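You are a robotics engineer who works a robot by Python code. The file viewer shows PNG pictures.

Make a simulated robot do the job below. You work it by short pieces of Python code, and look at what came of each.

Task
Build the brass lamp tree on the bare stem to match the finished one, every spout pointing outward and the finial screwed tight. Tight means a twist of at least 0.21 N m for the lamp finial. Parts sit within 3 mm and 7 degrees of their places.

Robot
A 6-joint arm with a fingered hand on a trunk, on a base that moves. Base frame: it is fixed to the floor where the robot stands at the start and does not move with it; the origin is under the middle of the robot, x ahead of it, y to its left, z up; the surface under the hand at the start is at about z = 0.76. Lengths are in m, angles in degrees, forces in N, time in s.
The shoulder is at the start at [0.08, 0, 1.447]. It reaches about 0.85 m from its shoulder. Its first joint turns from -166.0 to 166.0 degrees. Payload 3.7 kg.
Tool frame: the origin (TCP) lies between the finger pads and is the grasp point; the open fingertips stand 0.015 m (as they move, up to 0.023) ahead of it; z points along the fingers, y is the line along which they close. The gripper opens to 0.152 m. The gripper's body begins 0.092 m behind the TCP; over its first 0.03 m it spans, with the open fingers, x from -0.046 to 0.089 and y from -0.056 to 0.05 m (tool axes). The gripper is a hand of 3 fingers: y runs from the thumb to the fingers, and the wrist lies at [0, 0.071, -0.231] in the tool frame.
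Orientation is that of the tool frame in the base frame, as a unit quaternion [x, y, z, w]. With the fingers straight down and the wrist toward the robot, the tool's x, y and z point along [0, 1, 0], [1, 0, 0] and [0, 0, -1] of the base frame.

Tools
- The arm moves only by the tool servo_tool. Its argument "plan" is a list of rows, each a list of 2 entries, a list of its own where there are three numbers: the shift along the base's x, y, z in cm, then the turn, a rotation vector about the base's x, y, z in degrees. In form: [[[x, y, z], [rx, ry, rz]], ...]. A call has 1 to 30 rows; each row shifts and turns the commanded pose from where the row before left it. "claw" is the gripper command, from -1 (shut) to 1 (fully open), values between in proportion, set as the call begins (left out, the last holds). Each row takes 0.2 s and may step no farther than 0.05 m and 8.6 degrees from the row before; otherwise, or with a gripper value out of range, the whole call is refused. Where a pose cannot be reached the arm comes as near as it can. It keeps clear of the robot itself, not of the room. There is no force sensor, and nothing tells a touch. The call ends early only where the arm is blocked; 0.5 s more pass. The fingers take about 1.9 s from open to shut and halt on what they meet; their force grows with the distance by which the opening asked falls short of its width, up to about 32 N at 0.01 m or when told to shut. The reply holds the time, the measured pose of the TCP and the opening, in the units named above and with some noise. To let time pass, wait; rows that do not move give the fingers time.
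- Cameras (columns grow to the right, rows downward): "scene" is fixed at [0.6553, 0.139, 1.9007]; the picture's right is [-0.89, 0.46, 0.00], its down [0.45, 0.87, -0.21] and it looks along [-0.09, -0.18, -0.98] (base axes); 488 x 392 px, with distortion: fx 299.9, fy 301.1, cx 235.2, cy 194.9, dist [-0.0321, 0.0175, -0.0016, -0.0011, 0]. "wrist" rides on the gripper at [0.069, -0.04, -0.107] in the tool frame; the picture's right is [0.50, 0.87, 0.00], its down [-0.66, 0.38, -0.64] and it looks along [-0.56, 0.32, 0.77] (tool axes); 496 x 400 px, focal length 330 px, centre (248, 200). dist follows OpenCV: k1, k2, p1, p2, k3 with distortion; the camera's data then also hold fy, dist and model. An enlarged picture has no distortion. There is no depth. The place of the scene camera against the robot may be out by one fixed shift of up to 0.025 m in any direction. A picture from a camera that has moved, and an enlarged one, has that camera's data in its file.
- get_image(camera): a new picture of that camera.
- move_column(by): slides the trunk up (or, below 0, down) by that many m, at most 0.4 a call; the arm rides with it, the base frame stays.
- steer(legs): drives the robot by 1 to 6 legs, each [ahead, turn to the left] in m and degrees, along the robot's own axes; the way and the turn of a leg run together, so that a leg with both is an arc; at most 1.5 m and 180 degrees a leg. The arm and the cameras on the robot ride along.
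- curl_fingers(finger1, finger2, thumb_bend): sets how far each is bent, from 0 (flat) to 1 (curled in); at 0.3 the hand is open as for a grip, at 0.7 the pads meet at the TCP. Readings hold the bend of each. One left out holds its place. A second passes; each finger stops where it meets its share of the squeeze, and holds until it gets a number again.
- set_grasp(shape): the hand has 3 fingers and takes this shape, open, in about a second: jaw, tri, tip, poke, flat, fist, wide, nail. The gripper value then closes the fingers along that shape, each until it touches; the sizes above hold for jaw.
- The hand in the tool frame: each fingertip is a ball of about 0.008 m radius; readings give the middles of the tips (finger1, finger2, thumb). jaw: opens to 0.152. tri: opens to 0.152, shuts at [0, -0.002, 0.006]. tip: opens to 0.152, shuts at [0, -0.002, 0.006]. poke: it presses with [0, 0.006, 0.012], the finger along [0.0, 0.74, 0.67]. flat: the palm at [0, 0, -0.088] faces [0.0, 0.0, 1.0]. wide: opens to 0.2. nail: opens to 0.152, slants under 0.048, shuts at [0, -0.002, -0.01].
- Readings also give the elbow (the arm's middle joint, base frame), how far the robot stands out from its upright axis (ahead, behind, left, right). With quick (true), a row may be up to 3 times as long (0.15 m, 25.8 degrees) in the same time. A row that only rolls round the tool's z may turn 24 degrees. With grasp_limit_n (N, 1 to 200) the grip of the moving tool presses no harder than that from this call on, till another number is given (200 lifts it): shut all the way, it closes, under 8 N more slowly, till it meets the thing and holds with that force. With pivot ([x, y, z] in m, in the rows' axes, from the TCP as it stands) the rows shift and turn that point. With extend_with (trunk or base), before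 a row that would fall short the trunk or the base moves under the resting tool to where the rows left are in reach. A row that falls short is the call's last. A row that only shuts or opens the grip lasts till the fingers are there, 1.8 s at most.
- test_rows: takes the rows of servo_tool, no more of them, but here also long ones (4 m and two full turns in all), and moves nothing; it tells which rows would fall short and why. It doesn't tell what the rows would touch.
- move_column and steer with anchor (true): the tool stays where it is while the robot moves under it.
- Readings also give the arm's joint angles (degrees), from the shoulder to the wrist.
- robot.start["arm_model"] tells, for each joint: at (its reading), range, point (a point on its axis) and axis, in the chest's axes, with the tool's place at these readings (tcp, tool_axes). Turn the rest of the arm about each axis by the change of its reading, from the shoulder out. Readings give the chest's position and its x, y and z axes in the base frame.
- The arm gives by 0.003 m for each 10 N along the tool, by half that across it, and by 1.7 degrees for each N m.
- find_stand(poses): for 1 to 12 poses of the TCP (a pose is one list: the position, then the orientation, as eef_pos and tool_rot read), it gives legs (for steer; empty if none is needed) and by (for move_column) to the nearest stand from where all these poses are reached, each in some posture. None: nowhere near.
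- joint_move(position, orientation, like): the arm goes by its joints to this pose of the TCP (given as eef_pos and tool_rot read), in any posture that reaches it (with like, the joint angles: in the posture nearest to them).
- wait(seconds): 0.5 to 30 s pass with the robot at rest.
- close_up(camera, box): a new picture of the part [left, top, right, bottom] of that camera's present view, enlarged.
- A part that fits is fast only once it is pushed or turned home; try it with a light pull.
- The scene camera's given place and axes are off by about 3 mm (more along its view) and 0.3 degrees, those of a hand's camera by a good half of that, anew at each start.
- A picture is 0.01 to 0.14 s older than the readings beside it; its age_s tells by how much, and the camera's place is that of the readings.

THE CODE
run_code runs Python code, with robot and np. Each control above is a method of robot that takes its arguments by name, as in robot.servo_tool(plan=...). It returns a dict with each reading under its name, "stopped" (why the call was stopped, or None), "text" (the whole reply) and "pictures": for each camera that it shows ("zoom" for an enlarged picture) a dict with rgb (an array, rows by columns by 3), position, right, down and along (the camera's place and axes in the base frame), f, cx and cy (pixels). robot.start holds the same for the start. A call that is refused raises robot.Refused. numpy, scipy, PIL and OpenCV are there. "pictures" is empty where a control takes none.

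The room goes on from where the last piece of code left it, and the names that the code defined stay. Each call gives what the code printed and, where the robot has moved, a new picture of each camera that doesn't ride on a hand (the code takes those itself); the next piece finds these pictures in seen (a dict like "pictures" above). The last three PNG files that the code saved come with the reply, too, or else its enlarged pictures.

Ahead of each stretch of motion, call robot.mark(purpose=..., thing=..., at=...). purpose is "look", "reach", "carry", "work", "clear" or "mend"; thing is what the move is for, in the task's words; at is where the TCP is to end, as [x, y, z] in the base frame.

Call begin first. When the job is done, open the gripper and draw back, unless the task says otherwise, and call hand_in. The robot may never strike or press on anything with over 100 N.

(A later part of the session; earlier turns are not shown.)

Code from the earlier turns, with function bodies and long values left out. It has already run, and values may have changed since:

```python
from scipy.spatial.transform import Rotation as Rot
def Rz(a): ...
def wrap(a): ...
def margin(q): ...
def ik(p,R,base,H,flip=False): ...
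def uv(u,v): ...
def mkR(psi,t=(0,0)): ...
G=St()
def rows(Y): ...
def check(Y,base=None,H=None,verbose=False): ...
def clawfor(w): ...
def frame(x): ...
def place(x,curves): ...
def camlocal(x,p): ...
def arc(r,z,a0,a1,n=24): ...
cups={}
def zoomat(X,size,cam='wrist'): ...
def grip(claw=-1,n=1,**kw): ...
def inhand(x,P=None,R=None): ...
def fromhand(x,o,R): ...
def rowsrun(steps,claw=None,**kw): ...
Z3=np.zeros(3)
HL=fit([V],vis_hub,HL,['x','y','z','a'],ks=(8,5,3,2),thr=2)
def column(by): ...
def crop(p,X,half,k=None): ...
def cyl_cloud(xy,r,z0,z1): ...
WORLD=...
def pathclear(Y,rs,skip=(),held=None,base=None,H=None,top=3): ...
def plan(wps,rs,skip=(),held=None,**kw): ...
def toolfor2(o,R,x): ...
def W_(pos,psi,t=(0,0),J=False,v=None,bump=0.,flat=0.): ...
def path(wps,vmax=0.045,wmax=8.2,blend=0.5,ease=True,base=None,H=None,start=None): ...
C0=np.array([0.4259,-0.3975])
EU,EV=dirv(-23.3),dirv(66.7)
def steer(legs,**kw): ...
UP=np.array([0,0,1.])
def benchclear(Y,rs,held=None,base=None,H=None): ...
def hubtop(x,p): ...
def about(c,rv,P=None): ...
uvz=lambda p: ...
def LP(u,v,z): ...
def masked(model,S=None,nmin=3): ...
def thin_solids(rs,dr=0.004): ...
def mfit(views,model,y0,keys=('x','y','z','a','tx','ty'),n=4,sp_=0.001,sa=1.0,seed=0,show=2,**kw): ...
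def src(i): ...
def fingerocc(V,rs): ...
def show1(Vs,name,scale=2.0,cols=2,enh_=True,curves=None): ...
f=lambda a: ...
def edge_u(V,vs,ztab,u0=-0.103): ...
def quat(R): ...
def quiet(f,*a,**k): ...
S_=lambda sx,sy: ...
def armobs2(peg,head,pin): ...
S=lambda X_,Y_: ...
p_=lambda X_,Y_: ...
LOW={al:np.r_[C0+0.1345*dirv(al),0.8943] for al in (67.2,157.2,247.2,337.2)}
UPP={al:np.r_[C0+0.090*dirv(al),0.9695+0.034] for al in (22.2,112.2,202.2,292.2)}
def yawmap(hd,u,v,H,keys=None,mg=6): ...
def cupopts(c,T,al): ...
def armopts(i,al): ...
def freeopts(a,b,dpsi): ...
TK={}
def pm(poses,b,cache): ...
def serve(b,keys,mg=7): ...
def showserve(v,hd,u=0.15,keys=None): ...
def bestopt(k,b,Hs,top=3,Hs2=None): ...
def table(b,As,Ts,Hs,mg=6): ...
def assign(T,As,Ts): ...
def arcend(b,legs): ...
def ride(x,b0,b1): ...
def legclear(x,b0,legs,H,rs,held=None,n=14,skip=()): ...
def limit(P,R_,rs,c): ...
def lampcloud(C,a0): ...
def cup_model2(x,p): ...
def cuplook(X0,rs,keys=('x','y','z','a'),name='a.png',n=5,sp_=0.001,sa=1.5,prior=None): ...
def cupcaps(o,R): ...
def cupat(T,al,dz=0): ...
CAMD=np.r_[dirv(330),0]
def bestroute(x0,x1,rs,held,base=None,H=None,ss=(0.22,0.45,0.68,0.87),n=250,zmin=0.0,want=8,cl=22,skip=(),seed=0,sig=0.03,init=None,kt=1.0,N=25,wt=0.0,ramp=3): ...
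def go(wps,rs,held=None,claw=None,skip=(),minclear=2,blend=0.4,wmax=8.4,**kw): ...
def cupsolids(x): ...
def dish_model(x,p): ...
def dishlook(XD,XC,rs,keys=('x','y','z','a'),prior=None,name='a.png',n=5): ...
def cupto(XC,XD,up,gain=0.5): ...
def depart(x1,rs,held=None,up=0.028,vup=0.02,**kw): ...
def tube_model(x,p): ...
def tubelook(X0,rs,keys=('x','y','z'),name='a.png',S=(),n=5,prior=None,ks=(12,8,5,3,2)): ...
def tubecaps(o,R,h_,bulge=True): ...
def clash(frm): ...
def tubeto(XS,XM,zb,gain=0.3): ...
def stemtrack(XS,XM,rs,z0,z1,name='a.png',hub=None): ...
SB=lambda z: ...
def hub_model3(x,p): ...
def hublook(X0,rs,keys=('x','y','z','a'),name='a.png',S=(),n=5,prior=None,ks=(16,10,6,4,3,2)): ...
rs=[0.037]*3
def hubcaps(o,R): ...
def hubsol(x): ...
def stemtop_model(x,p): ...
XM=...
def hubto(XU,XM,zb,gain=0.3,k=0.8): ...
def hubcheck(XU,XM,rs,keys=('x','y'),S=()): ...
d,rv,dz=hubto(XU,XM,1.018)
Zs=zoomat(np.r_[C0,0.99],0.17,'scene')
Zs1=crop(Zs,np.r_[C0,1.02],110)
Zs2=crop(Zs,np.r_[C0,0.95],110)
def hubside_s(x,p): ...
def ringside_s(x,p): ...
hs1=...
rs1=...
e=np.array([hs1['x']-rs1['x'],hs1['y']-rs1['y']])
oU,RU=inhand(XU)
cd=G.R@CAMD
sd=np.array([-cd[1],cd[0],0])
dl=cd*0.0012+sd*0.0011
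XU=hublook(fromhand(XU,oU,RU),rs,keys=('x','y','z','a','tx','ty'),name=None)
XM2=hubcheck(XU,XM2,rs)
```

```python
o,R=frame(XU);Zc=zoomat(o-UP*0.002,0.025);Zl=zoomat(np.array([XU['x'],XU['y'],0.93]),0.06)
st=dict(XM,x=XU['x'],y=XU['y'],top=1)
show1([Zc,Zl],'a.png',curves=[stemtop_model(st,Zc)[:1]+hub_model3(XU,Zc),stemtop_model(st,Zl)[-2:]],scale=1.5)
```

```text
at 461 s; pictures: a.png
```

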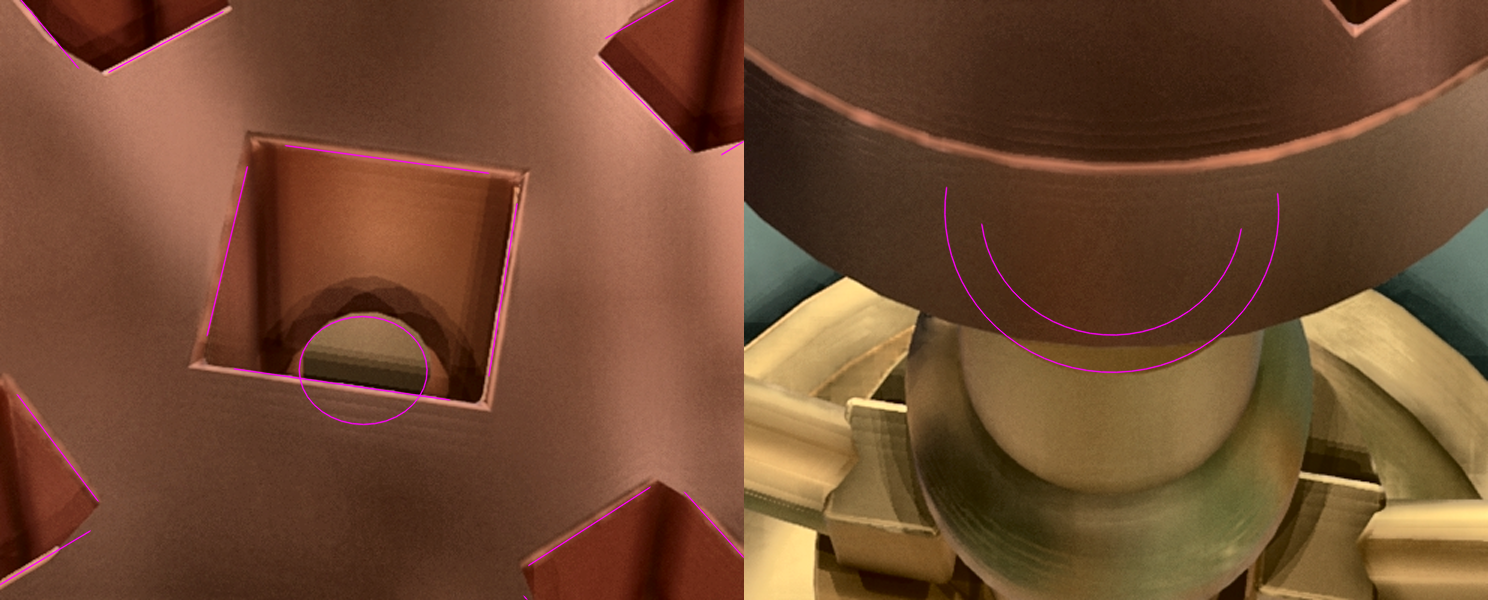

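```python
oU,RU=inhand(XU)
r=rowsrun([(-UP*z,Z3) for z in (0.002,0.003,0.003,0.002)])
XU=hublook(dict(fromhand(XU,oU,RU),nohole=1),rs,keys=('x','y','z','a','tx','ty'),name=None,S=SB(1.0));print(XU['z'],G.cmd[2])
assert XU['z']<1.0165
oU,RU=inhand(XU);dz=XU['z']-0.9702
r=rowsrun([(-UP*dz*w,Z3) for w in (0.12,0.22,0.26,0.22,0.12,0.06)])
XU=hublook(fromhand(XU,oU,RU),rs,keys=('x','y','z','a','tx','ty'),S=SB(0.97));print(XU['z'],G.cmd[2])
```

```text
t=462.6 P=[ 0.4257 -0.3933  1.0125] psi=-223.4 tilt=[-0.7 -0.3] w=0.0549 H=1.319 q=[49, 59, 0, 53, 27, -81, 140]
  cmd [   0.426    -0.3947    1.012  -223.415    -0.7802   -0.1395] lag mm [-0.8  0.8  0.4]
   111 {'x': 0.4251, 'y': -0.3957, 'z': 1.0124, 'a': -67.6, 'tx': -0.2, 'ty': 0.2}
   109 {'x': 0.4251, 'y': -0.3957, 'z': 1.0124, 'a': -67.6, 'tx': -0.2, 'ty': 0.1}
hub in tool [ 0.0021 -0.0013  0.0002] axis [-0.     0.012  1.   ] [[0.0304, 0.018, 0.0051], [-0.0288, 0.0161, 0.0063], [0.0, -0.0372, 0.0054]]
1.0123662011446015 1.012024515774267
t=464.3 P=[ 0.4245 -0.3931  0.9694] psi=-223.4 tilt=[-0.6 -0.4] w=0.0549 H=1.319 q=[49, 57, 0, 49, 28, -75, 137]
  cmd [   0.426    -0.3947    0.9699 -223.415    -0.7802   -0.1395] lag mm [-0.8  1.2 -1.1]
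   114 {'x': 0.424, 'y': -0.3955, 'z': 0.9692, 'a': -67.6, 'tx': -0.1, 'ty': 0.1}
   112 {'x': 0.424, 'y': -0.3955, 'z': 0.9692, 'a': -67.6, 'tx': -0.1, 'ty': 0.2}
hub in tool [ 0.0021 -0.0013  0.0002] axis [-0.001  0.013  1.   ] [[0.0304, 0.018, 0.0051], [-0.0288, 0.0161, 0.0063], [0.0, -0.0372, 0.0054]]
0.9691786105252126 0.9698583146296654
at 464 s; pictures: scene, a.png
```

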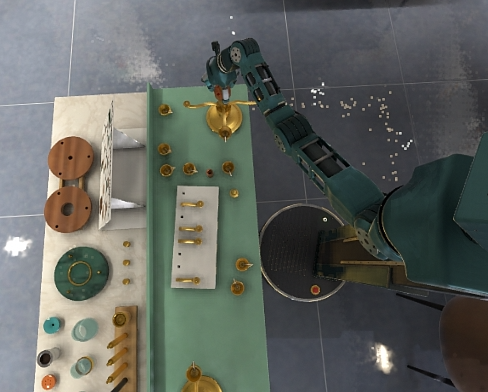

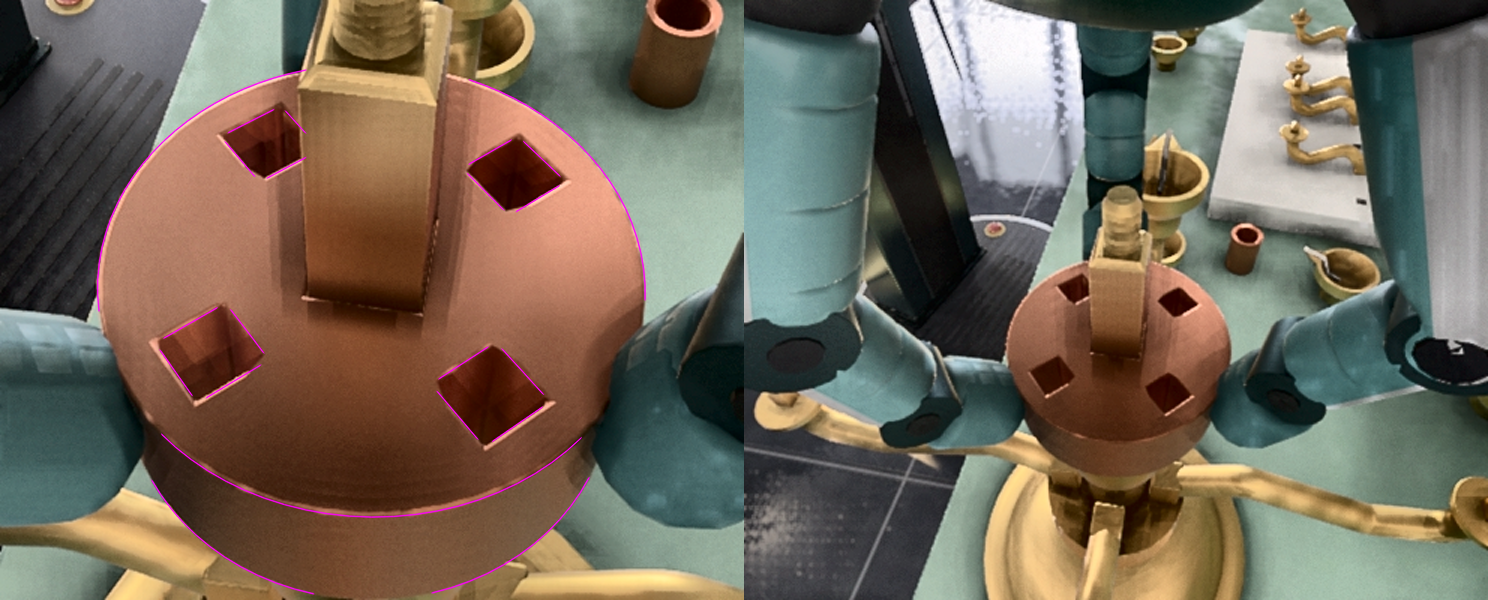

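```python
robot.mark(purpose='clear',thing='copper hub',at=[float(C0[0]),float(C0[1]),1.045])
r=grip(clawfor(0.070));rs=[0.043]*3
XU=hublook(XU,rs,keys=('x','y','z','a','tx','ty'),S=SB(0.97),name=None)
Zs=zoomat(np.r_[C0,0.97],0.17,'scene')
WORLD['hubU']=cyl_cloud(C0,0.0296,0.949,0.969)
def cupopts(c,T,al,dph=(0,-10,10,-20,20)):
    return [([(np.array([c['x'],c['y'],z]),c['a']-90+g+d,(0,0)) for z in (0.793,0.83)],[(T+UP*dz,al-90+g+d,(0,0)) for dz in (0.031,0.056)],g+d) for g in (90,210,330) for d in dph]
for c_ in sorted(cups):
    for al,T_ in LOW.items(): TK[c_,f'low{int(al)}']=cupopts(cups[c_],T_,al)
    for al,T_ in UPP.items(): TK[c_,f'upp{int(al)}']=cupopts(cups[c_],T_,al)
HS=np.array([1.17,1.21,1.25,1.29,1.33,1.37,1.41,1.44,1.47])
C_=['cup1','cup2','cup3'];LK=['low157','low247','low337']
for v_ in (-0.09,-0.06,-0.03,0.0,0.03,0.06):
    for hd_ in (-50,-35,-20,-5):
        b=(*uv(0.157,v_),hd_);T_=table(b,C_,LK,HS);print(v_,hd_,{c_[3]:[round(T_[c_,t][1]) for t in LK] for c_ in C_},assign(T_,C_,LK).split('|')[2])
```

```text
t=465.6 P=[ 0.4242 -0.3935  0.9715] psi=-223.4 tilt=[-0.7 -0.3] w=0.0696 H=1.319 q=[49, 57, 0, 49, 27, -75, 137]
tips [[0.0373, 0.0206, 0.0065], [-0.0372, 0.0212, 0.0061], [-0.0001, -0.043, 0.0055]] bend [0.52, 0.52, 0.52]
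   107 {'x': 0.4243, 'y': -0.3972, 'z': 0.9701, 'a': -67.4, 'tx': 0.2, 'ty': 0.1}
   105 {'x': 0.4243, 'y': -0.3972, 'z': 0.9701, 'a': -67.3, 'tx': 0.2, 'ty': 0.1}
hub in tool [ 0.0026 -0.0026  0.0015] axis [-0.007  0.015  1.   ] [[0.0373, 0.0206, 0.0065], [-0.0372, 0.0212, 0.0061], [-0.0001, -0.043, 0.0055]]
-0.09 -50 {'1': [15, 1, 18], '2': [16, 1, 25], '3': [17, 1, -10]}  col 1 ['low157', 'low337', 'low247']
-0.09 -35 {'1': [15, -1, 16], '2': [17, 1, 26], '3': [18, 6, 6]}  col 6 ['low157', 'low337', 'low247']
-0.09 -20 {'1': [17, -1, 11], '2': [17, 3, 24], '3': [20, 10, 10]}  col 10 ['low157', 'low337', 'low247']
-0.09 -5 {'1': [18, 0, 10], '2': [19, 3, 24], '3': [21, 11, 11]}  col 11 ['low157', 'low337', 'low247']
-0.06 -50 {'1': [17, 0, 13], '2': [18, 2, 25], '3': [20, 8, 8]}  col 8 ['low157', 'low337', 'low247']
-0.06 -35 {'1': [17, 0, 12], '2': [18, 0, 24], '3': [21, 10, 10]}  col 10 ['low157', 'low337', 'low247']
-0.06 -20 {'1': [18, 0, 9], '2': [20, 2, 23], '3': [19, 9, 9]}  col 9 ['low157', 'low337', 'low247']
-0.06 -5 {'1': [20, 1, -3], '2': [23, 4, 23], '3': [17, 10, 10]}  col 10 ['low157', 'low337', 'low247']
-0.03 -50 {'1': [19, 1, -5], '2': [20, 5, 23], '3': [21, 6, 6]}  col 6 ['low157', 'low337', 'low247']
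-0.03 -35 {'1': [19, 0, -5], '2': [21, 3, 23], '3': [18, 10, 10]}  col 10 ['low157', 'low337', 'low247']
-0.03 -20 {'1': [21, 1, -3], '2': [23, 5, 22], '3': [20, 13, 13]}  col 13 ['low157', 'low337', 'low247']
-0.03 -5 {'1': [23, 4, -6], '2': [25, 5, 17], '3': [19, 13, 13]}  col 13 ['low157', 'low337', 'low247']
0.0 -50 {'1': [21, 2, -9], '2': [23, 5, 19], '3': [18, 12, 12]}  col 12 ['low157', 'low337', 'low247']
0.0 -35 {'1': [22, 2, -8], '2': [23, 7, 22], '3': [20, 14, 14]}  col 14 ['low157', 'low337', 'low247']
0.0 -20 {'1': [22, 4, -6], '2': [26, 6, 19], '3': [20, 16, 15]}  col 16 ['low157', 'low337', 'low247']
0.0 -5 {'1': [21, 8, -10], '2': [27, 9, 17], '3': [19, 18, 11]}  col 17 ['low157', 'low337', 'low247']
0.03 -50 {'1': [24, 4, -5], '2': [25, 7, 18], '3': [19, 12, 12]}  col 12 ['low157', 'low337', 'low247']
0.03 -35 {'1': [21, 6, -4], '2': [27, 8, 16], '3': [20, 17, 9]}  col 16 ['low157', 'low337', 'low247']
0.03 -20 {'1': [20, 2, -9], '2': [28, 11, 16], '3': [18, 17, 11]}  col 16 ['low157', 'low337', 'low247']
0.03 -5 {'1': [17, 0, -5], '2': [31, 9, 14], '3': [19, 19, 9]}  col 14 ['low157', 'low337', 'low247']
0.06 -50 {'1': [19, 9, -9], '2': [27, 10, 18], '3': [20, 14, 12]}  col 14 ['low157', 'low337', 'low247']
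0.06 -35 {'1': [17, 4, -8], '2': [30, 8, 16], '3': [18, 18, 9]}  col 16 ['low157', 'low337', 'low247']
0.06 -20 {'1': [16, 2, -4], '2': [33, 8, 15], '3': [19, 18, 11]}  col 15 ['low157', 'low337', 'low247']
0.06 -5 {'1': [13, -1, -6], '2': [30, 1, 13], '3': [20, 20, 8]}  col 13 ['low157', 'low337', 'low247']
at 466 s; pictures: scene, 1608_zoom.png, 1609_zoom.png
```

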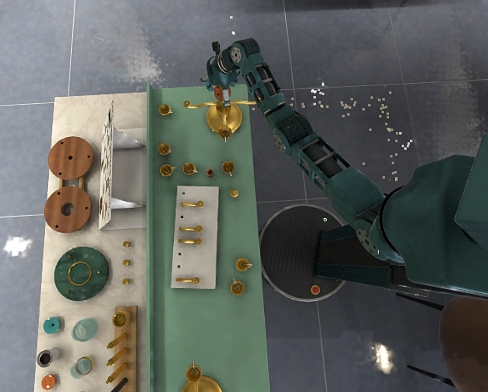

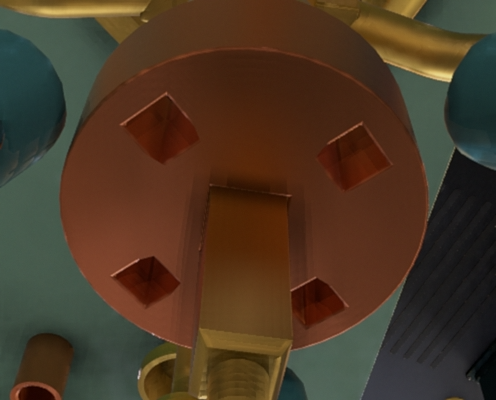

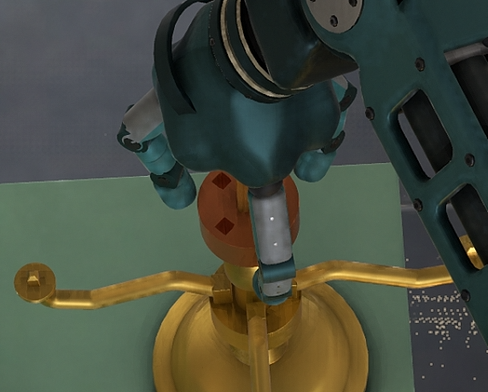

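```python
HU=dict(HL,z=0.9698,a=22.5)
def options(k,b,Hs1,Hs2,rs=(0.04,)*3,mg=8,top=6,skip=()):
    out=[]
    for a,c,tag in TK[k]:
        A=[];B=[]
        for H in Hs1:
            q=[ik(p,mkR(ps,t),b,H) for p,ps,t in a];m_=min(margin(x) for x in q)
            if m_>=mg: A.append((H,round(m_),round(q[0][6]),quiet(pathclear,np.array([np.r_[a[0][0],a[0][1],a[0][2]]]*2),rs,(k[0],)+tuple(skip),None,b,H)[:1]))
        for H in Hs2:
            q=[ik(p,mkR(ps,t),b,H) for p,ps,t in c];m_=min(margin(x) for x in q)
            if m_>=mg: B.append((H,round(m_),round(q[0][6])))
        if A and B: print(' ',k,'tag',tag,'psi',round(a[0][1]%360),round(c[0][1]%360),'\n      pick',A,'\n      place',B)
b2=(*uv(0.155,0.0),-22)
for k in (('cup1','low157'),('cup2','low337'),('cup3','low247')): options(k,b2,(1.17,1.21,1.25,1.29,1.33),(1.25,1.29,1.33,1.37,1.41,1.45),mg=7)
print(G.base,np.array(G.base[:2])@EU,np.array(G.base[:2])@EV)
```

```text
('cup1', 'low157') tag 80 psi 119 147 
      pick [(1.17, 7, -164, [(-26.1, 'hubU', 'elbow', 1)]), (1.21, 8, -162, [(-23.2, 'hubU', 'elbow', 1)]), (1.25, 10, -160, [(-9.0, 'hubU', 'elbow', 1)]), (1.29, 12, -156, [(-0.4, 'wall', 'thm', 1)])] 
      place [(1.37, 8, 142), (1.41, 15, 137), (1.45, 22, 132)]
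  ('cup1', 'low157') tag 70 psi 109 137 
      pick [(1.17, 18, -153, [(-20.2, 'C67', 'elbow', 1)]), (1.21, 20, -150, [(-14.6, 'hubU', 'elbow', 1)]), (1.25, 22, -147, [(-0.3, 'hubU', 'elbow', 1)]), (1.29, 14, -140, [(5.4, 'wall', 'thm', 1)])] 
      place [(1.41, 13, 146), (1.45, 20, 143)]
  ('cup1', 'low157') tag 110 psi 149 177 
      pick [(1.17, 8, 163, [(-51.1, 'hubU', 'elbow', 1)]), (1.21, 9, 161, [(-45.0, 'hubU', 'elbow', 1)]), (1.25, 11, 159, [(-28.8, 'stem', 'elbow', 1)]), (1.29, 13, 155, [(-15.0, 'stem', 'elbow', 1)])] 
      place [(1.45, 11, 107)]
  ('cup2', 'low337') tag 200 psi 240 87 
      pick [(1.17, 7, 91, [(-3.6, 'wall', 'f1m', 1)]), (1.21, 13, 85, [(-3.6, 'wall', 'f1m', 1)])] 
      place [(1.29, 12, -141), (1.33, 18, -137), (1.37, 24, -133), (1.41, 31, -129), (1.45, 38, -125)]
  ('cup2', 'low337') tag 190 psi 230 77 
      pick [(1.17, 11, 101, [(-11.2, 'C67', 'elbow', 1)]), (1.21, 16, 96, [(2.1, 'wall', 'f1m', 1)]), (1.25, 17, 89, [(2.1, 'wall', 'f1m', 1)])] 
      place [(1.29, 9, -133), (1.33, 14, -129), (1.37, 20, -124), (1.41, 26, -120), (1.45, 33, -115)]
  ('cup3', 'low247') tag 340 psi 60 137 
      pick [(1.21, 7, -78, [(-1.2, 'wall', 'f2m', 1)])] 
      place [(1.29, 13, 157), (1.33, 16, 155), (1.37, 18, 152), (1.41, 21, 149), (1.45, 24, 146)]
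  ('cup3', 'low247') tag 350 psi 70 147 
      pick [(1.21, 10, -89, [(3.1, 'wall', 'f2m', 1)]), (1.25, 16, -82, [(3.1, 'wall', 'f2m', 1)])] 
      place [(1.29, 11, 149), (1.33, 17, 146), (1.37, 24, 143), (1.41, 31, 139), (1.45, 34, 135)]
(0.279, 0.2739, np.float64(-37.93679245617753)) 0.14790662724272524 0.3619196590649388
at 466 s; pictures: none, as the robot has not moved
```

```python
c=WORLD['wall'];print(len(c),np.unique(((c[:,:2]-C0)@EU).round(3)),np.unique(c[:,2].round(3)),np.unique(c[:,3]))
Zw=zoomat(LP(0.27,0.08,0.79),0.36,'scene')
cs=[np.array([LP(u,v,z) for v in np.linspace(-0.1,0.28,20)]) for u,z in ((0.2955,0.76),(0.2955,0.811),(0.3155,0.811))]
show1([Zw],'a.png',curves=[cs],cols=1)
for v_ in (-0.02,0.0,0.02,0.04,0.06):
  for hd_ in (-35,-20,-8):
    b=(*uv(0.156,v_),hd_);row=[]
    for k,phs in ((('cup1','low157'),(70,76)),(('cup2','low337'),(190,195)),(('cup3','low247'),(345,350))):
        c_=cups[k[0]];best=(-99,)
        for ph in phs:
            for H in (1.21,1.24,1.27,1.30,1.33):
                P_=np.array([c_['x'],c_['y'],0.793]);m_=min(margin(ik(P_+UP*d,mkR(c_['a']-90+ph),b,H)) for d in (-0.005,0.04))
                if m_<3: continue
                cl=quiet(pathclear,np.array([np.r_[P_,c_['a']-90+ph,0,0]]*2),[0.036]*3,(k[0],'wall'),None,b,H);cl=cl[0] if cl else (99,'')
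                s_=min(m_,cl[0]/2)
                if s_>best[0]: best=(round(s_),ph,H,round(m_),cl[0],cl[1])
        row.append(best)
    print(v_,hd_,row)
```

```text
302 [0.298 0.299 0.3   0.301] [0.807] [0.004]
-0.02 -35 [(1, 70, 1.3, 18, 2.0, 'stem'), (9, 190, 1.27, 12, 18.7, 'cup3'), (7, 345, 1.21, 8, 13.9, 'cup2')]
-0.02 -20 [(6, 70, 1.3, 12, 11.9, 'stem'), (9, 190, 1.24, 20, 18.7, 'cup3'), (7, 345, 1.21, 8, 13.9, 'cup2')]
-0.02 -8 [(4, 70, 1.27, 20, 7.0, 'stem'), (9, 190, 1.24, 18, 18.7, 'cup3'), (7, 345, 1.21, 9, 13.9, 'cup2')]
0.0 -35 [(6, 70, 1.3, 10, 13.0, 'stem'), (9, 190, 1.24, 20, 18.7, 'cup3'), (7, 345, 1.21, 8, 13.9, 'cup2')]
0.0 -20 [(4, 70, 1.27, 22, 7.7, 'stem'), (9, 190, 1.24, 20, 18.7, 'cup3'), (7, 345, 1.21, 8, 13.9, 'cup2')]
0.0 -8 [(9, 70, 1.27, 12, 17.2, 'stem'), (9, 190, 1.24, 11, 18.7, 'cup3'), (7, 345, 1.21, 9, 13.9, 'cup2')]
0.02 -35 [(4, 70, 1.27, 20, 7.8, 'stem'), (9, 190, 1.24, 18, 18.7, 'cup3'), (7, 345, 1.21, 8, 13.9, 'cup2')]
0.02 -20 [(9, 70, 1.27, 14, 17.4, 'stem'), (9, 190, 1.24, 13, 18.7, 'cup3'), (7, 345, 1.21, 9, 13.9, 'cup2')]
0.02 -8 [(8, 70, 1.24, 18, 16.7, 'hubU'), (9, 190, 1.21, 16, 18.7, 'cup3'), (7, 345, 1.21, 10, 13.9, 'cup2')]
0.04 -35 [(9, 70, 1.27, 12, 17.9, 'stem'), (9, 190, 1.24, 11, 18.7, 'cup3'), (7, 345, 1.21, 9, 13.9, 'cup2')]
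0.04 -20 [(8, 70, 1.24, 18, 16.5, 'hubU'), (9, 190, 1.21, 16, 18.7, 'cup3'), (7, 345, 1.21, 9, 13.9, 'cup2')]
0.04 -8 [(10, 76, 1.24, 10, 21.1, 'stem'), (8, 190, 1.21, 8, 18.7, 'cup3'), (7, 345, 1.21, 11, 13.9, 'cup2')]
0.06 -35 [(9, 70, 1.24, 19, 17.3, 'hubU'), (9, 190, 1.21, 16, 18.7, 'cup3'), (7, 345, 1.21, 10, 13.9, 'cup2')]
0.06 -20 [(10, 76, 1.24, 10, 21.8, 'stem'), (9, 190, 1.21, 11, 18.7, 'cup3'), (7, 345, 1.21, 10, 13.9, 'cup2')]
0.06 -8 [(10, 70, 1.21, 10, 27.6, 'hubU'), (-99,), (7, 345, 1.21, 12, 13.9, 'cup2')]
at 466 s; pictures: a.png
```

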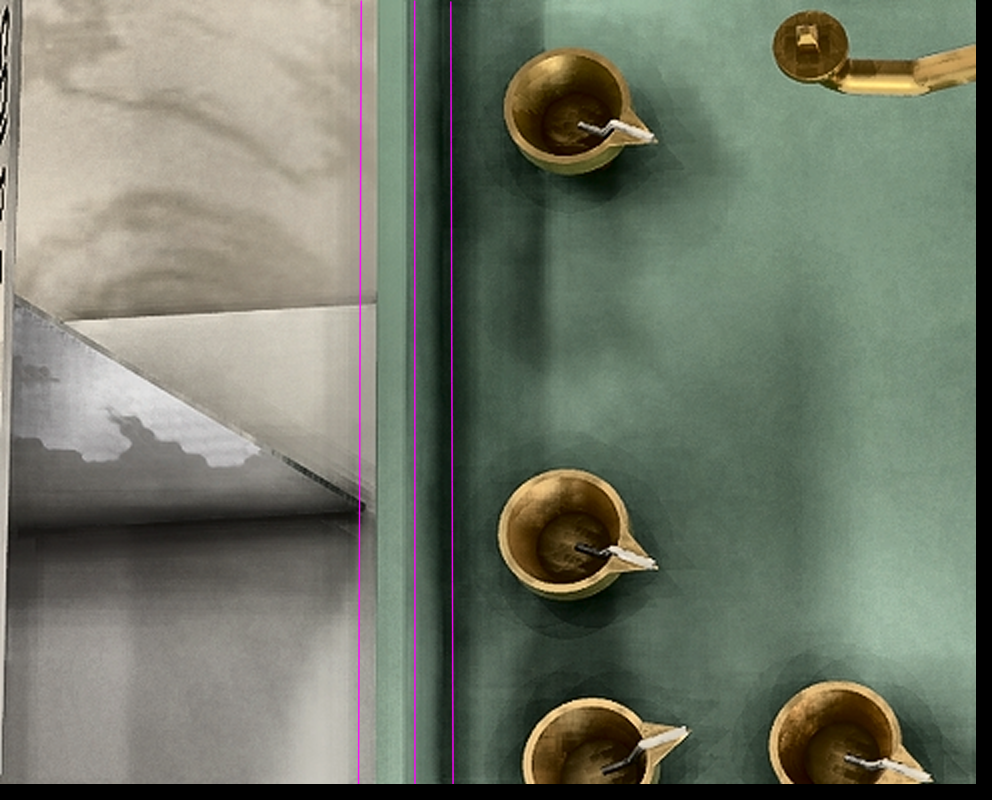

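```python
c=WORLD['wall'].copy();c[:,:2]+=EU*0.002;WORLD['wall']=c
c_=cups['cup1']
for v_ in (0.02,0.04,0.06,0.08):
  for hd_ in (-45,-30,-15):
    b=(*uv(0.157,v_),hd_);row=[]
    for ph in (104,110):
        for H in (1.21,1.24,1.27,1.30,1.33):
            P_=np.array([c_['x'],c_['y'],0.793]);m_=min(margin(ik(P_+UP*d,mkR(c_['a']-90+ph),b,H)) for d in (-0.005,0.04))
            if m_<5: continue
            cl=quiet(pathclear,np.array([np.r_[P_,c_['a']-90+ph,0,0]]*2),[0.036]*3,('cup1','wall'),None,b,H);cl=cl[0] if cl else (99,'')
            row.append((ph,H,round(m_),cl[0]))
    print(v_,hd_,row[-3:],[round(margin(ik(LOW[157.2]+UP*0.05,mkR(157.2-90+108),b,H))) for H in (1.41,1.47)])
```

```text
0.02 -45 [(110, 1.24, 9, -33.0), (110, 1.27, 11, -29.1), (110, 1.3, 11, -10.9)] [7, 18]
0.02 -30 [(110, 1.21, 10, -41.6), (110, 1.24, 12, -26.5), (110, 1.27, 13, -21.2)] [5, 16]
0.02 -15 [(110, 1.21, 13, -31.4), (110, 1.24, 14, -19.4), (110, 1.27, 13, -8.9)] [5, 15]
0.04 -45 [(110, 1.21, 10, -39.6), (110, 1.24, 12, -26.8), (110, 1.27, 13, -19.2)] [6, 16]
0.04 -30 [(110, 1.21, 13, -32.0), (110, 1.24, 14, -19.7), (110, 1.27, 14, -9.8)] [5, 15]
0.04 -15 [(104, 1.24, 10, -6.8), (110, 1.21, 16, -20.2), (110, 1.24, 17, -10.6)] [4, 14]
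0.06 -45 [(104, 1.27, 8, -3.6), (110, 1.21, 13, -29.5), (110, 1.24, 14, -19.4)] [5, 15]
0.06 -30 [(104, 1.24, 10, -7.3), (110, 1.21, 15, -21.0), (110, 1.24, 17, -11.2)] [4, 14]
0.06 -15 [(104, 1.21, 11, -5.6), (110, 1.21, 18, -8.2)] [4, 13]
0.08 -45 [(104, 1.24, 10, -5.9), (110, 1.21, 15, -17.5), (110, 1.24, 12, -8.9)] [5, 14]
0.08 -30 [(104, 1.21, 11, -6.5), (104, 1.24, 5, 4.9), (110, 1.21, 18, -8.6)] [4, 13]
0.08 -15 [] [4, 13]
at 466 s; pictures: none, as the robot has not moved
```

```python
def legsto(u,v,hd,b=None,back=False):
    b=b or G.base;d=uv(u,v)-np.array(b[:2]);L_=float(np.linalg.norm(d));h=np.degrees(np.arctan2(d[1],d[0]))+(180 if back else 0)
    return [[0,round(float(wrap(h-b[2])),1)],[round(-L_ if back else L_,3),0],[0,round(float(wrap(hd-h)),1)]]
legs=legsto(0.155,0.025,-27);b2=arcend(G.base,legs);print(legs)
c1=cups['cup1'];PH=72;psg=c1['a']-90+PH
xg=np.r_[c1['x']-0.01*EU[0],c1['y']-0.01*EU[1],0.965,psg,0,0];x1=ride(xg,b2,G.base);print(uvz(x1[:3]),x1[3]%360,ik(x1[:3],mkR(x1[3]),G.base,G.H).round(0))
rs=[0.043]*3
wps=depart(x1,rs,up=0.068,vup=0.035,n=700,cl=30,want=8,kt=1.0,wt=0.05)
Y,ok,c=plan(wps,rs,wmax=10,blend=0.4);print(robot.test_rows(plan=rows(Y[::2]))['text'].split('\n')[0])
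legclear(x1,G.base,legs,G.H,rs,n=30)
```

```text
[[0, -74.2], [0.337, 0], [0, 85.1]]
u 0.1663 v 0.1873 z 0.9650 100.42908802003528 [  18.   50.    0.   64.  -15.  -76. -158.]
route margin 15.3 clear 31.2 length 0.270 turn 324 lean share 0.98 ['u 0.0347 v 0.0398 z 1.0448', 'u 0.0730 v 0.0859 z 1.0376', 'u 0.1148 v 0.1283 z 1.0143', 'u 0.1477 v 0.1628 z 0.9865']
rows 37 min margin 14.0 end margin 14.0 max joint step 10.4 max tilt 72.7
  clear mm [(3.4, 'hubU', 'tht', 1), (25.0, 'stem', 'tht', 1), (31.1, 'spacer', 'tht', 1)]
every row is in reach
drive clear [('hubU', (-10.8, 'f2d')), ('stem', (-5.1, 'f2m')), ('spacer', (7.7, 'f2t')), ('C67', (42.7, 'f1t'))] max base u 0.155 end u 0.155 v 0.025 hd -27.0
at 466 s; pictures: scene
```

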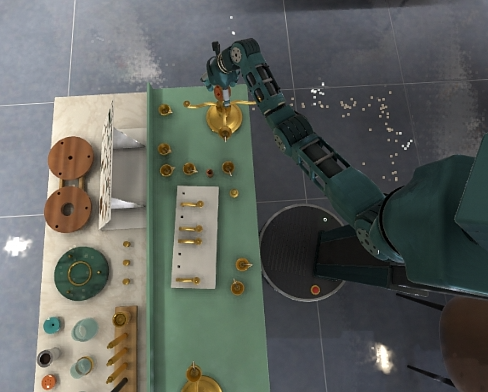

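```python
xg[2]=1.068;x1=ride(xg,b2,G.base);print(margin(ik(x1[:3],mkR(x1[3]),G.base,G.H)))
wps=depart(x1,rs,up=0.075,vup=0.035,n=600,cl=35,want=8,kt=1.0,wt=0.05)
c=legclear(x1,G.base,legs,G.H,rs,n=40)
assert c>25
robot.mark(purpose='reach',thing='cup',at=[float(c1['x']),float(c1['y']),0.793])
r=go(wps,rs,minclear=1.5)
print(uvz(G.P));c=legclear(G.cmd,G.base,legs,G.H,rs,n=40)
Zs=zoomat(np.r_[C0,0.93],0.36,'scene');show1([Zs],'a.png',cols=1,enh_=False)
```

```text
10.283612294169643
route margin 9.5 clear 37.8 length 0.254 turn 324 lean share 0.96 ['u 0.0344 v 0.0437 z 1.0582', 'u 0.0730 v 0.0841 z 1.0670', 'u 0.1162 v 0.1285 z 1.0775', 'u 0.1453 v 0.1662 z 1.0702']
drive clear [('stem', (39.2, 'f2t')), ('wall', (245.3, 'tht'))] max base u 0.155 end u 0.155 v 0.025 hd -27.0
rows 30 min margin 9.0 end margin 10.3 max joint step 13.2 max tilt 71.3
  clear mm [(3.4, 'hubU', 'tht', 1), (25.0, 'stem', 'tht', 1), (31.1, 'spacer', 'tht', 1)]
t=472.4 P=[ 0.6527 -0.2899  1.0687] psi=100.3 tilt=[-0.  -0.1] w=0.0697 H=1.319 q=[18, 58, 0, 70, -15, -90, -162]
  lag mm/deg [-0.2  1.5  0.8] [-0.19 -0.07 -0.1 ]
u 0.1658 v 0.1886 z 1.0687
drive clear [('stem', (39.6, 'f2t')), ('wall', (245.6, 'tht'))] max base u 0.155 end u 0.155 v 0.025 hd -27.0
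at 472 s; pictures: scene, a.png
```

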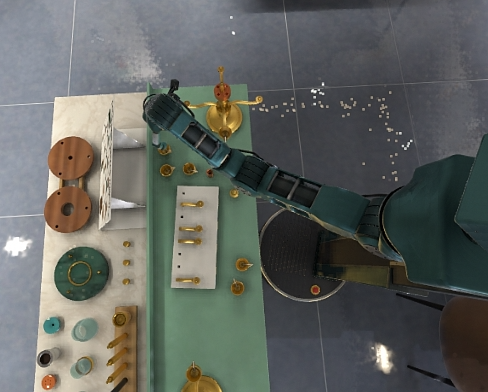

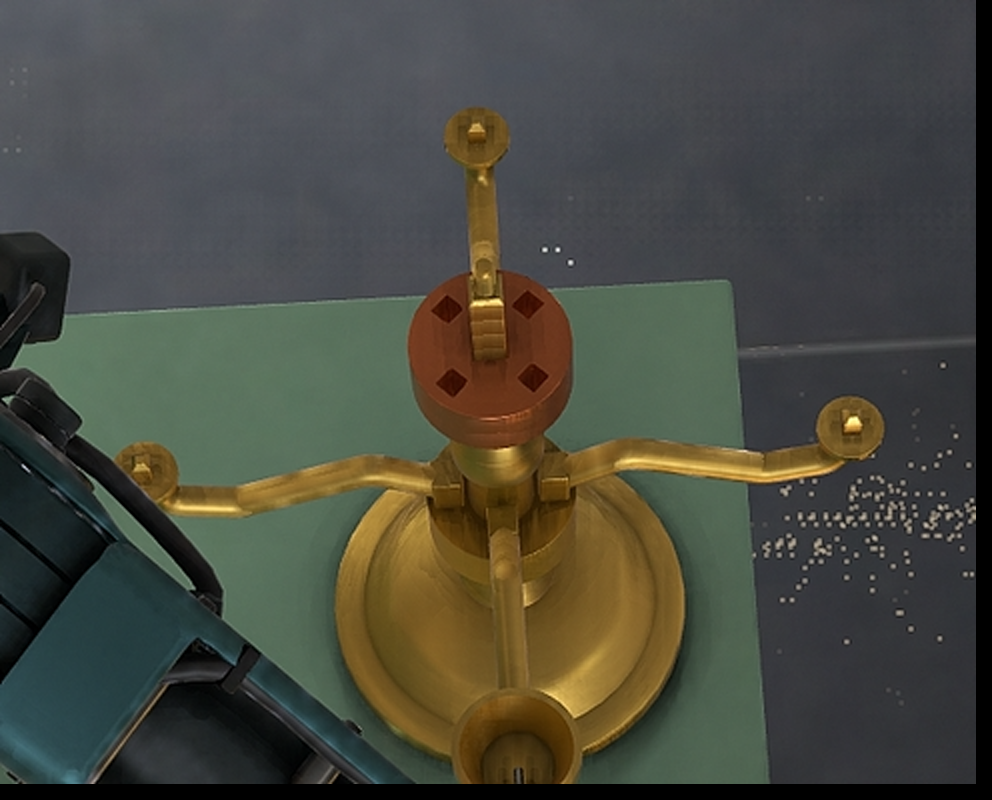

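```python
Zs=zoomat(np.r_[C0,0.97],0.17,'scene')
xh=mfit([Zs],hubtop,dict(HU,R=0.0296,rs=0.0203,ws=0.0088,tx=0,ty=0),keys=('x','y','a'),n=5,sp_=0.001,ks=(6,4,3,2),show=2)
xl=mfit([Zs],lambda x,p: place(x,[arc(0.075,0,-20,160,60)]),dict(x=C0[0],y=C0[1],z=0.7605,a=0,tx=0,ty=0),keys=('x','y'),n=3,sp_=0.001,ks=(6,4,3,2),show=1) if False else None
r=steer(legs);print(uvz(G.P),np.array(G.base[:2])@EU,np.array(G.base[:2])@EV,G.psi%360)
for k in (('cup1','low157'),('cup2','low337'),('cup3','low247')): options(k,G.base,(1.21,1.24,1.27,1.30),(1.29,1.33,1.37,1.41,1.45),mg=7,rs=[0.036]*3,skip=('wall',))
```

```text
168 {'x': 0.4265, 'y': -0.3961, 'a': 22.4}
   165 {'x': 0.4265, 'y': -0.3961, 'a': 22.5}
t=481.5 P=[ 0.6237 -0.5227  1.0681] psi=110.6 tilt=[0. 0.] w=0.0697 H=1.320 q=[18, 58, 0, 70, -15, -90, -162]
  base [0.1557, -0.0348, -27.7] [  0.155  -0.036 -27.621]
u 0.2312 v -0.0368 z 1.0681 0.15645469247443292 0.028074529430261532 110.57458155738665
  ('cup1', 'low157') tag 80 psi 119 147 
      pick [(1.24, 8, -162, [(-4.9, 'hubU', 'elbow', 1)]), (1.27, 9, -160, [(6.4, 'stem', 'elbow', 1)])] 
      place [(1.37, 11, 140), (1.41, 17, 135), (1.45, 24, 130)]
  ('cup1', 'low157') tag 70 psi 109 137 
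      pick [(1.21, 18, -152, [(-6.8, 'hubU', 'elbow', 1)]), (1.24, 20, -149, [(3.8, 'hubU', 'elbow', 1)]), (1.27, 18, -145, [(15.8, 'stem', 'elbow', 1)])] 
      place [(1.37, 10, 148), (1.41, 16, 144), (1.45, 23, 140)]
  ('cup1', 'low157') tag 110 psi 149 177 
      pick [(1.21, 12, 158, [(-36.2, 'hubU', 'elbow', 1)]), (1.24, 13, 156, [(-22.7, 'stem', 'elbow', 1)]), (1.27, 15, 154, [(-15.1, 'stem', 'elbow', 1)])] 
      place [(1.45, 9, 105)]
  ('cup2', 'low337') tag 200 psi 240 87 
      pick [(1.21, 13, 82, [(15.0, 'cup3', 'thm', 1)])] 
      place [(1.29, 14, -142), (1.33, 20, -139), (1.37, 26, -135), (1.41, 32, -131), (1.45, 39, -127)]
  ('cup2', 'low337') tag 190 psi 230 77 
      pick [(1.21, 16, 94, [(18.7, 'cup3', 'thm', 1)]), (1.24, 17, 88, [(18.7, 'cup3', 'thm', 1)])] 
      place [(1.29, 11, -134), (1.33, 16, -130), (1.37, 22, -126), (1.41, 28, -121), (1.45, 35, -116)]
  ('cup3', 'low247') tag 340 psi 60 137 
      pick [(1.21, 7, -81, [(15.1, 'cup2', 'thm', 1)]), (1.24, 12, -75, [(15.1, 'cup2', 'thm', 1)])] 
      place [(1.29, 14, 155), (1.33, 17, 153), (1.37, 20, 150), (1.41, 23, 147), (1.45, 26, 144)]
  ('cup3', 'low247') tag 350 psi 70 147 
      pick [(1.21, 11, -92, [(13.5, 'cup2', 'thm', 1)]), (1.24, 15, -87, [(13.5, 'cup2', 'thm', 1)]), (1.27, 12, -81, [(13.5, 'cup2', 'thm', 1)])] 
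      place [(1.29, 12, 147), (1.33, 18, 144), (1.37, 25, 141), (1.41, 32, 137), (1.45, 37, 133)]
at 482 s; pictures: scene, 1618_zoom.png
```

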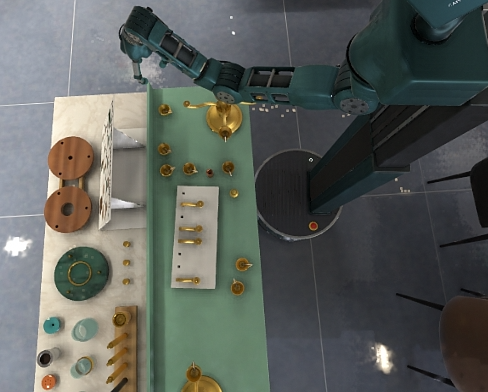

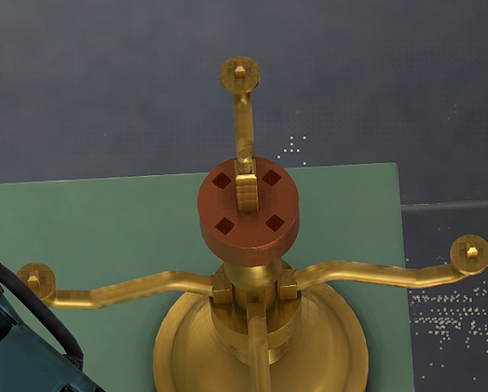

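```python
HU.update(x=xh['x'],y=xh['y'],a=22.4)
PH=71;psg=c1['a']-90+PH;P0=np.array([c1['x'],c1['y'],0.793]);rs=[0.037]*3
for H in (1.265,1.275,1.285): print(H,[round(margin(ik(P0+UP*d,mkR(psg),G.base,H))) for d in (-0.005,0,0.04)],quiet(pathclear,np.array([np.r_[P0,psg,0,0]]*2),rs,('cup1',),None,G.base,H))
r=column(1.272-G.H)
r=go([W_(P0+UP*0.036,psg,(0,0),v=0.04)],rs,claw=clawfor(0.058),minclear=5)
X=cuplook(dict(c1,z=0.791),rs,sp_=0.002)
```

```text
1.265 [19, 21, 20] [(8.3, 'wall', 'thm', 1), (13.0, 'stem', 'elbow', 1), (17.8, 'hubU', 'elbow', 1)]
1.275 [13, 16, 21] [(8.3, 'wall', 'thm', 1), (17.1, 'stem', 'elbow', 1), (26.5, 'hubU', 'elbow', 1)]
1.285 [-99, 9, 22] [(8.3, 'wall', 'thm', 1), (24.4, 'stem', 'elbow', 1), (39.0, 'hubU', 'elbow', 1)]
t=482.7 P=[ 0.624  -0.5229  1.0213] psi=110.6 tilt=[-0. -0.] w=0.0697 H=1.272 q=[18, 58, 0, 70, -15, -90, -162]
  lag mm/deg [-0.5 -0.6  0.7] [ 0.03 -0.03 -0.04]
rows 7 min margin 10.9 end margin 21.1 max joint step 6.2 max tilt 0.1
  clear mm [(17.5, 'stem', 'elbow', 7), (22.7, 'wall', 'thd', 7), (25.9, 'cup1', 'f2t', 7)]
t=484.4 P=[ 0.6346 -0.5263  0.8288] psi=110.6 tilt=[-0.   0.1] w=0.0577 H=1.272 q=[18, 49, 0, 45, -18, -58, -151]
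  lag mm/deg [-1.1 -0.5 -0.3] [ 0.27 -0.03  0.08]
   91 {'x': 0.6344, 'y': -0.5271, 'z': 0.7907, 'a': 129.3}
   85 {'x': 0.6344, 'y': -0.5271, 'z': 0.7907, 'a': 129.3}
cup in tool [ 0.0004 -0.0006  0.0381] axis [-0.001  0.     1.   ] phi 71.3 [[0.0322, 0.0186, 0.0062], [-0.032, 0.0185, 0.0051], [-0.0001, -0.0369, 0.0053]]
at 484 s; pictures: scene, a.png
```

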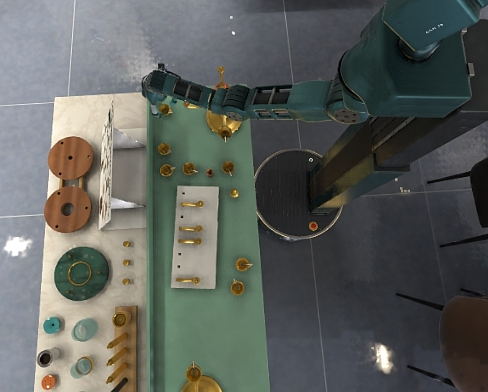

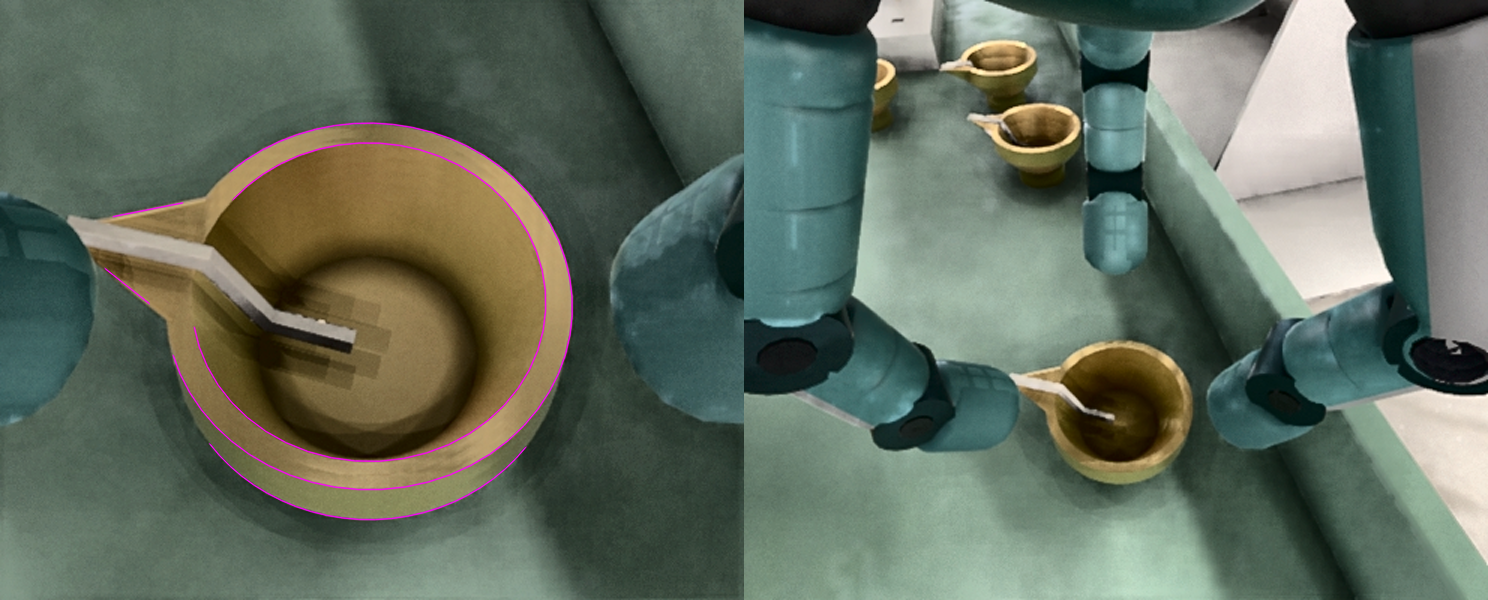

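```python
def descend(Pg,rv=Z3,**kw):
    d=Pg-G.P-(G.cmd[:3]-G.P)*0.5;dl=d*[1,1,0];rv=np.array(rv,float)
    return rowsrun([(dl*0.5+UP*d[2]*0.2,rv*0.6),(dl*0.45+UP*d[2]*0.3,rv*0.4),(dl*0.05+UP*d[2]*0.27,Z3),(UP*d[2]*0.16,Z3),(UP*d[2]*0.07,Z3)],**kw)
def cupgrab(X,rs):
    descend(np.array([X['x'],X['y'],X['z']+0.002]))
    X=cuplook(X,rs,name=None);o,R=inhand(X)
    assert np.linalg.norm(o[:2])<0.0035 and -0.001<o[2]<0.0045,o
    grip(-1,grasp_limit_n=16)
    return cuplook(X,[0.032]*3,keys=('x','y','z','a','tx','ty'),prior=dict(a=1.0))
XC=cupgrab(X,rs);rs=[0.032]*3;print(G.last['elbow'] if 'elbow' in G.last else list(G.last))
```

```text
t=485.9 P=[ 0.6341 -0.5259  0.7917] psi=110.7 tilt=[-0.   0.1] w=0.0577 H=1.272 q=[18, 51, 0, 32, -21, -48, -147]
  cmd [  0.6345  -0.5273   0.7927 110.4249  -0.0093   0.0285] lag mm [-0.7  1.7 -0.8]
   96 {'x': 0.6345, 'y': -0.527, 'z': 0.7901, 'a': 129.8}
   96 {'x': 0.6345, 'y': -0.527, 'z': 0.7901, 'a': 129.8}
cup in tool [ 0.     -0.0012  0.0016] axis [-0.001  0.     1.   ] phi 70.9 [[0.0322, 0.0186, 0.0062], [-0.032, 0.0185, 0.0051], [-0.0001, -0.0369, 0.0053]]
t=488.0 P=[ 0.6353 -0.5273  0.7926] psi=110.5 tilt=[-0.1 -0. ] w=0.0418 H=1.272 q=[18, 51, 0, 33, -21, -48, -147]
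tips [[0.025, 0.0138, 0.0054], [-0.0223, 0.0131, 0.0049], [0.0, -0.0289, 0.0065]] bend [0.6, 0.61, 0.59]
   76 {'x': 0.6347, 'y': -0.5276, 'z': 0.7918, 'a': 130.1, 'tx': 0.9, 'ty': 0.4}
   74 {'x': 0.6347, 'y': -0.5276, 'z': 0.7919, 'a': 131.0, 'tx': 1.1, 'ty': 0.6}
cup in tool [ 0.0006 -0.0002  0.0008] axis [0.001 0.019 1.   ] phi 70.4 [[0.025, 0.0138, 0.0054], [-0.0223, 0.0131, 0.0049], [0.0, -0.0289, 0.0065]]
[0.4295, -0.2782, 1.0884]
at 488 s; pictures: scene, a.png
```

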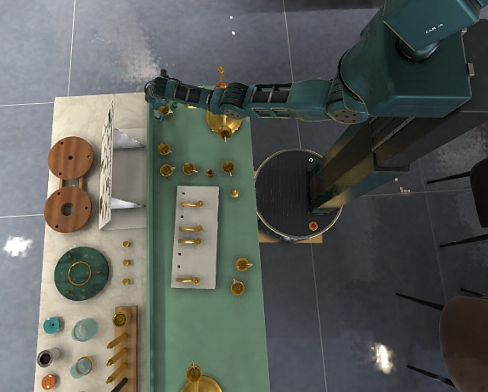

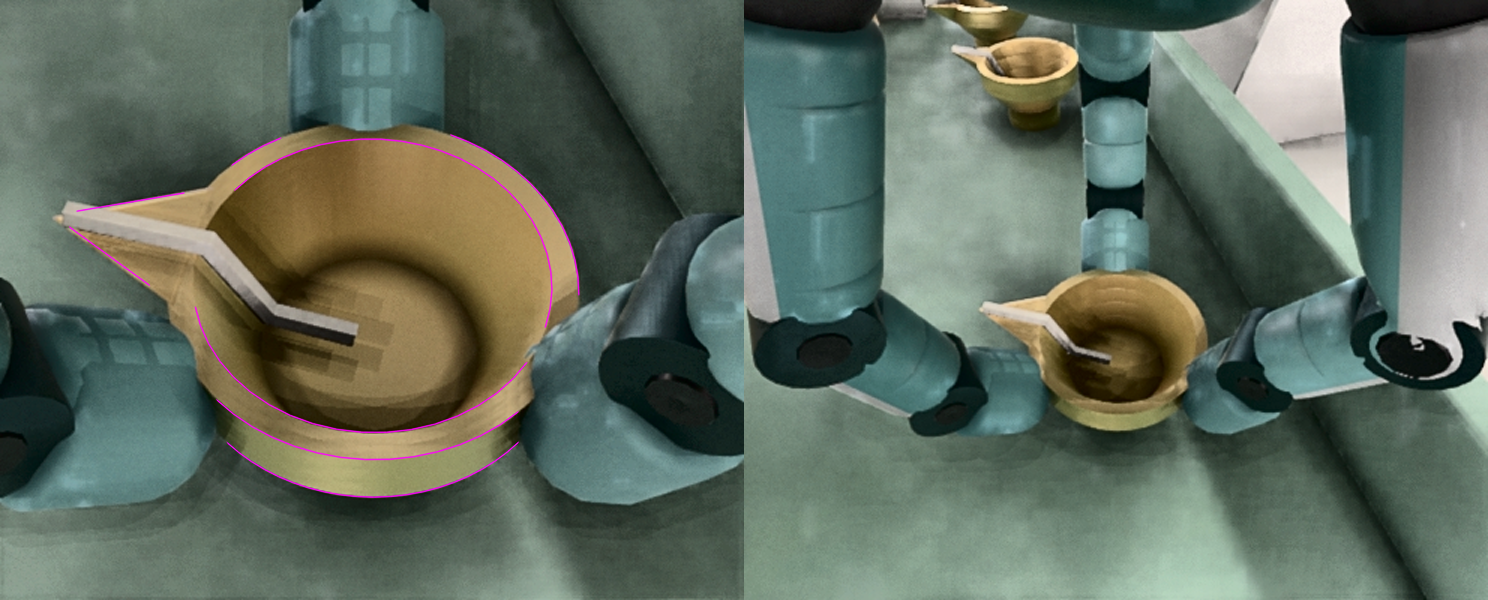

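```python
def colclear(dH,rs,held=None,skip=()):
    out=[]
    for a in np.linspace(0,1,12):
        x=G.cmd.copy();x[2]+=dH*a;out+=quiet(pathclear,np.array([x,x]),rs,skip,held,G.base,G.H+dH*a)
    out=sorted(out)[:1];print('  column clear',out);return out[0][0] if out else 99
def cupcarry_plan(al,T,XC,rs,**kw):
    oC,RC=inhand(XC);held=cupcaps(oC,RC);Pf,psf,tf=toolfor2(oC,RC,cupat(T,al));Pp=Pf+UP*0.023-mkR(psf)@CAMD*0.015
    a=dict(n=800,cl=30,want=8,wt=0.1,ramp=4);a.update(kw)
    wps=bestroute(G.cmd,np.r_[Pp,psf,tf],rs,held,**a);Y=path(wps,start=G.cmd,wmax=12,blend=0.4);check(Y);pathclear(Y[:-2],rs,(),held);benchclear(Y,rs,held)
    print(robot.test_rows(plan=rows(Y[::2] if len(Y)>31 else Y))['text'].split('\n')[0]);return wps,held
oC,RC=inhand(XC);held=cupcaps(oC,RC);WORLD.pop('cup1')
robot.mark(purpose='carry',thing='cup',at=[float(v) for v in LOW[157.2]+UP*0.033])
dH=1.43-G.H;assert colclear(dH,rs,held)>4
r=column(dH)
XC=cuplook(fromhand(XC,oC,RC),rs,keys=('x','y','z','a','tx','ty'),name=None);assert np.linalg.norm(inhand(XC)[0]-oC)<0.003
wps,held=cupcarry_plan(157.2,LOW[157.2],XC,rs)
```

```text
column clear [(10.9, 'wall', 'thm', 1)]
t=490.5 P=[ 0.6352 -0.5264  0.9508] psi=110.6 tilt=[ 0.1 -0.1] w=0.0419 H=1.428 q=[18, 51, 0, 33, -21, -48, -147]
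  lag mm/deg [-0.1  0.2 -0.6] [ 0.19  0.04 -0.  ]
   59 {'x': 0.6347, 'y': -0.5266, 'z': 0.9499, 'a': 131.1, 'tx': 1.3, 'ty': 0.3}
   56 {'x': 0.6347, 'y': -0.5266, 'z': 0.9499, 'a': 131.1, 'tx': 1.3, 'ty': 0.3}
cup in tool [ 0.0005 -0.      0.0009] axis [-0.001  0.022  1.   ] phi 69.5 [[0.025, 0.0138, 0.0054], [-0.0223, 0.0131, 0.0049], [0.0, -0.0289, 0.0065]]
route margin 8.0 clear 31.0 length 0.511 turn -334 lean share 0.90 ['u 0.1497 v -0.0520 z 1.0309', 'u 0.0430 v -0.0536 z 1.0902', 'u -0.0484 v -0.0584 z 1.0687', 'u -0.1139 v -0.0164 z 0.9994']
rows 30 min margin 7.4 end margin 16.3 max joint step 13.2 max tilt 66.7
  clear mm [(25.0, 'L157', 'held', 28), (31.2, 'stem', 'thp', 16), (43.2, 'hubU', 'thm', 27)]
  bench (0.152, 'held', 0)
every row is in reach
at 490 s; pictures: scene, 1637_zoom.png
```

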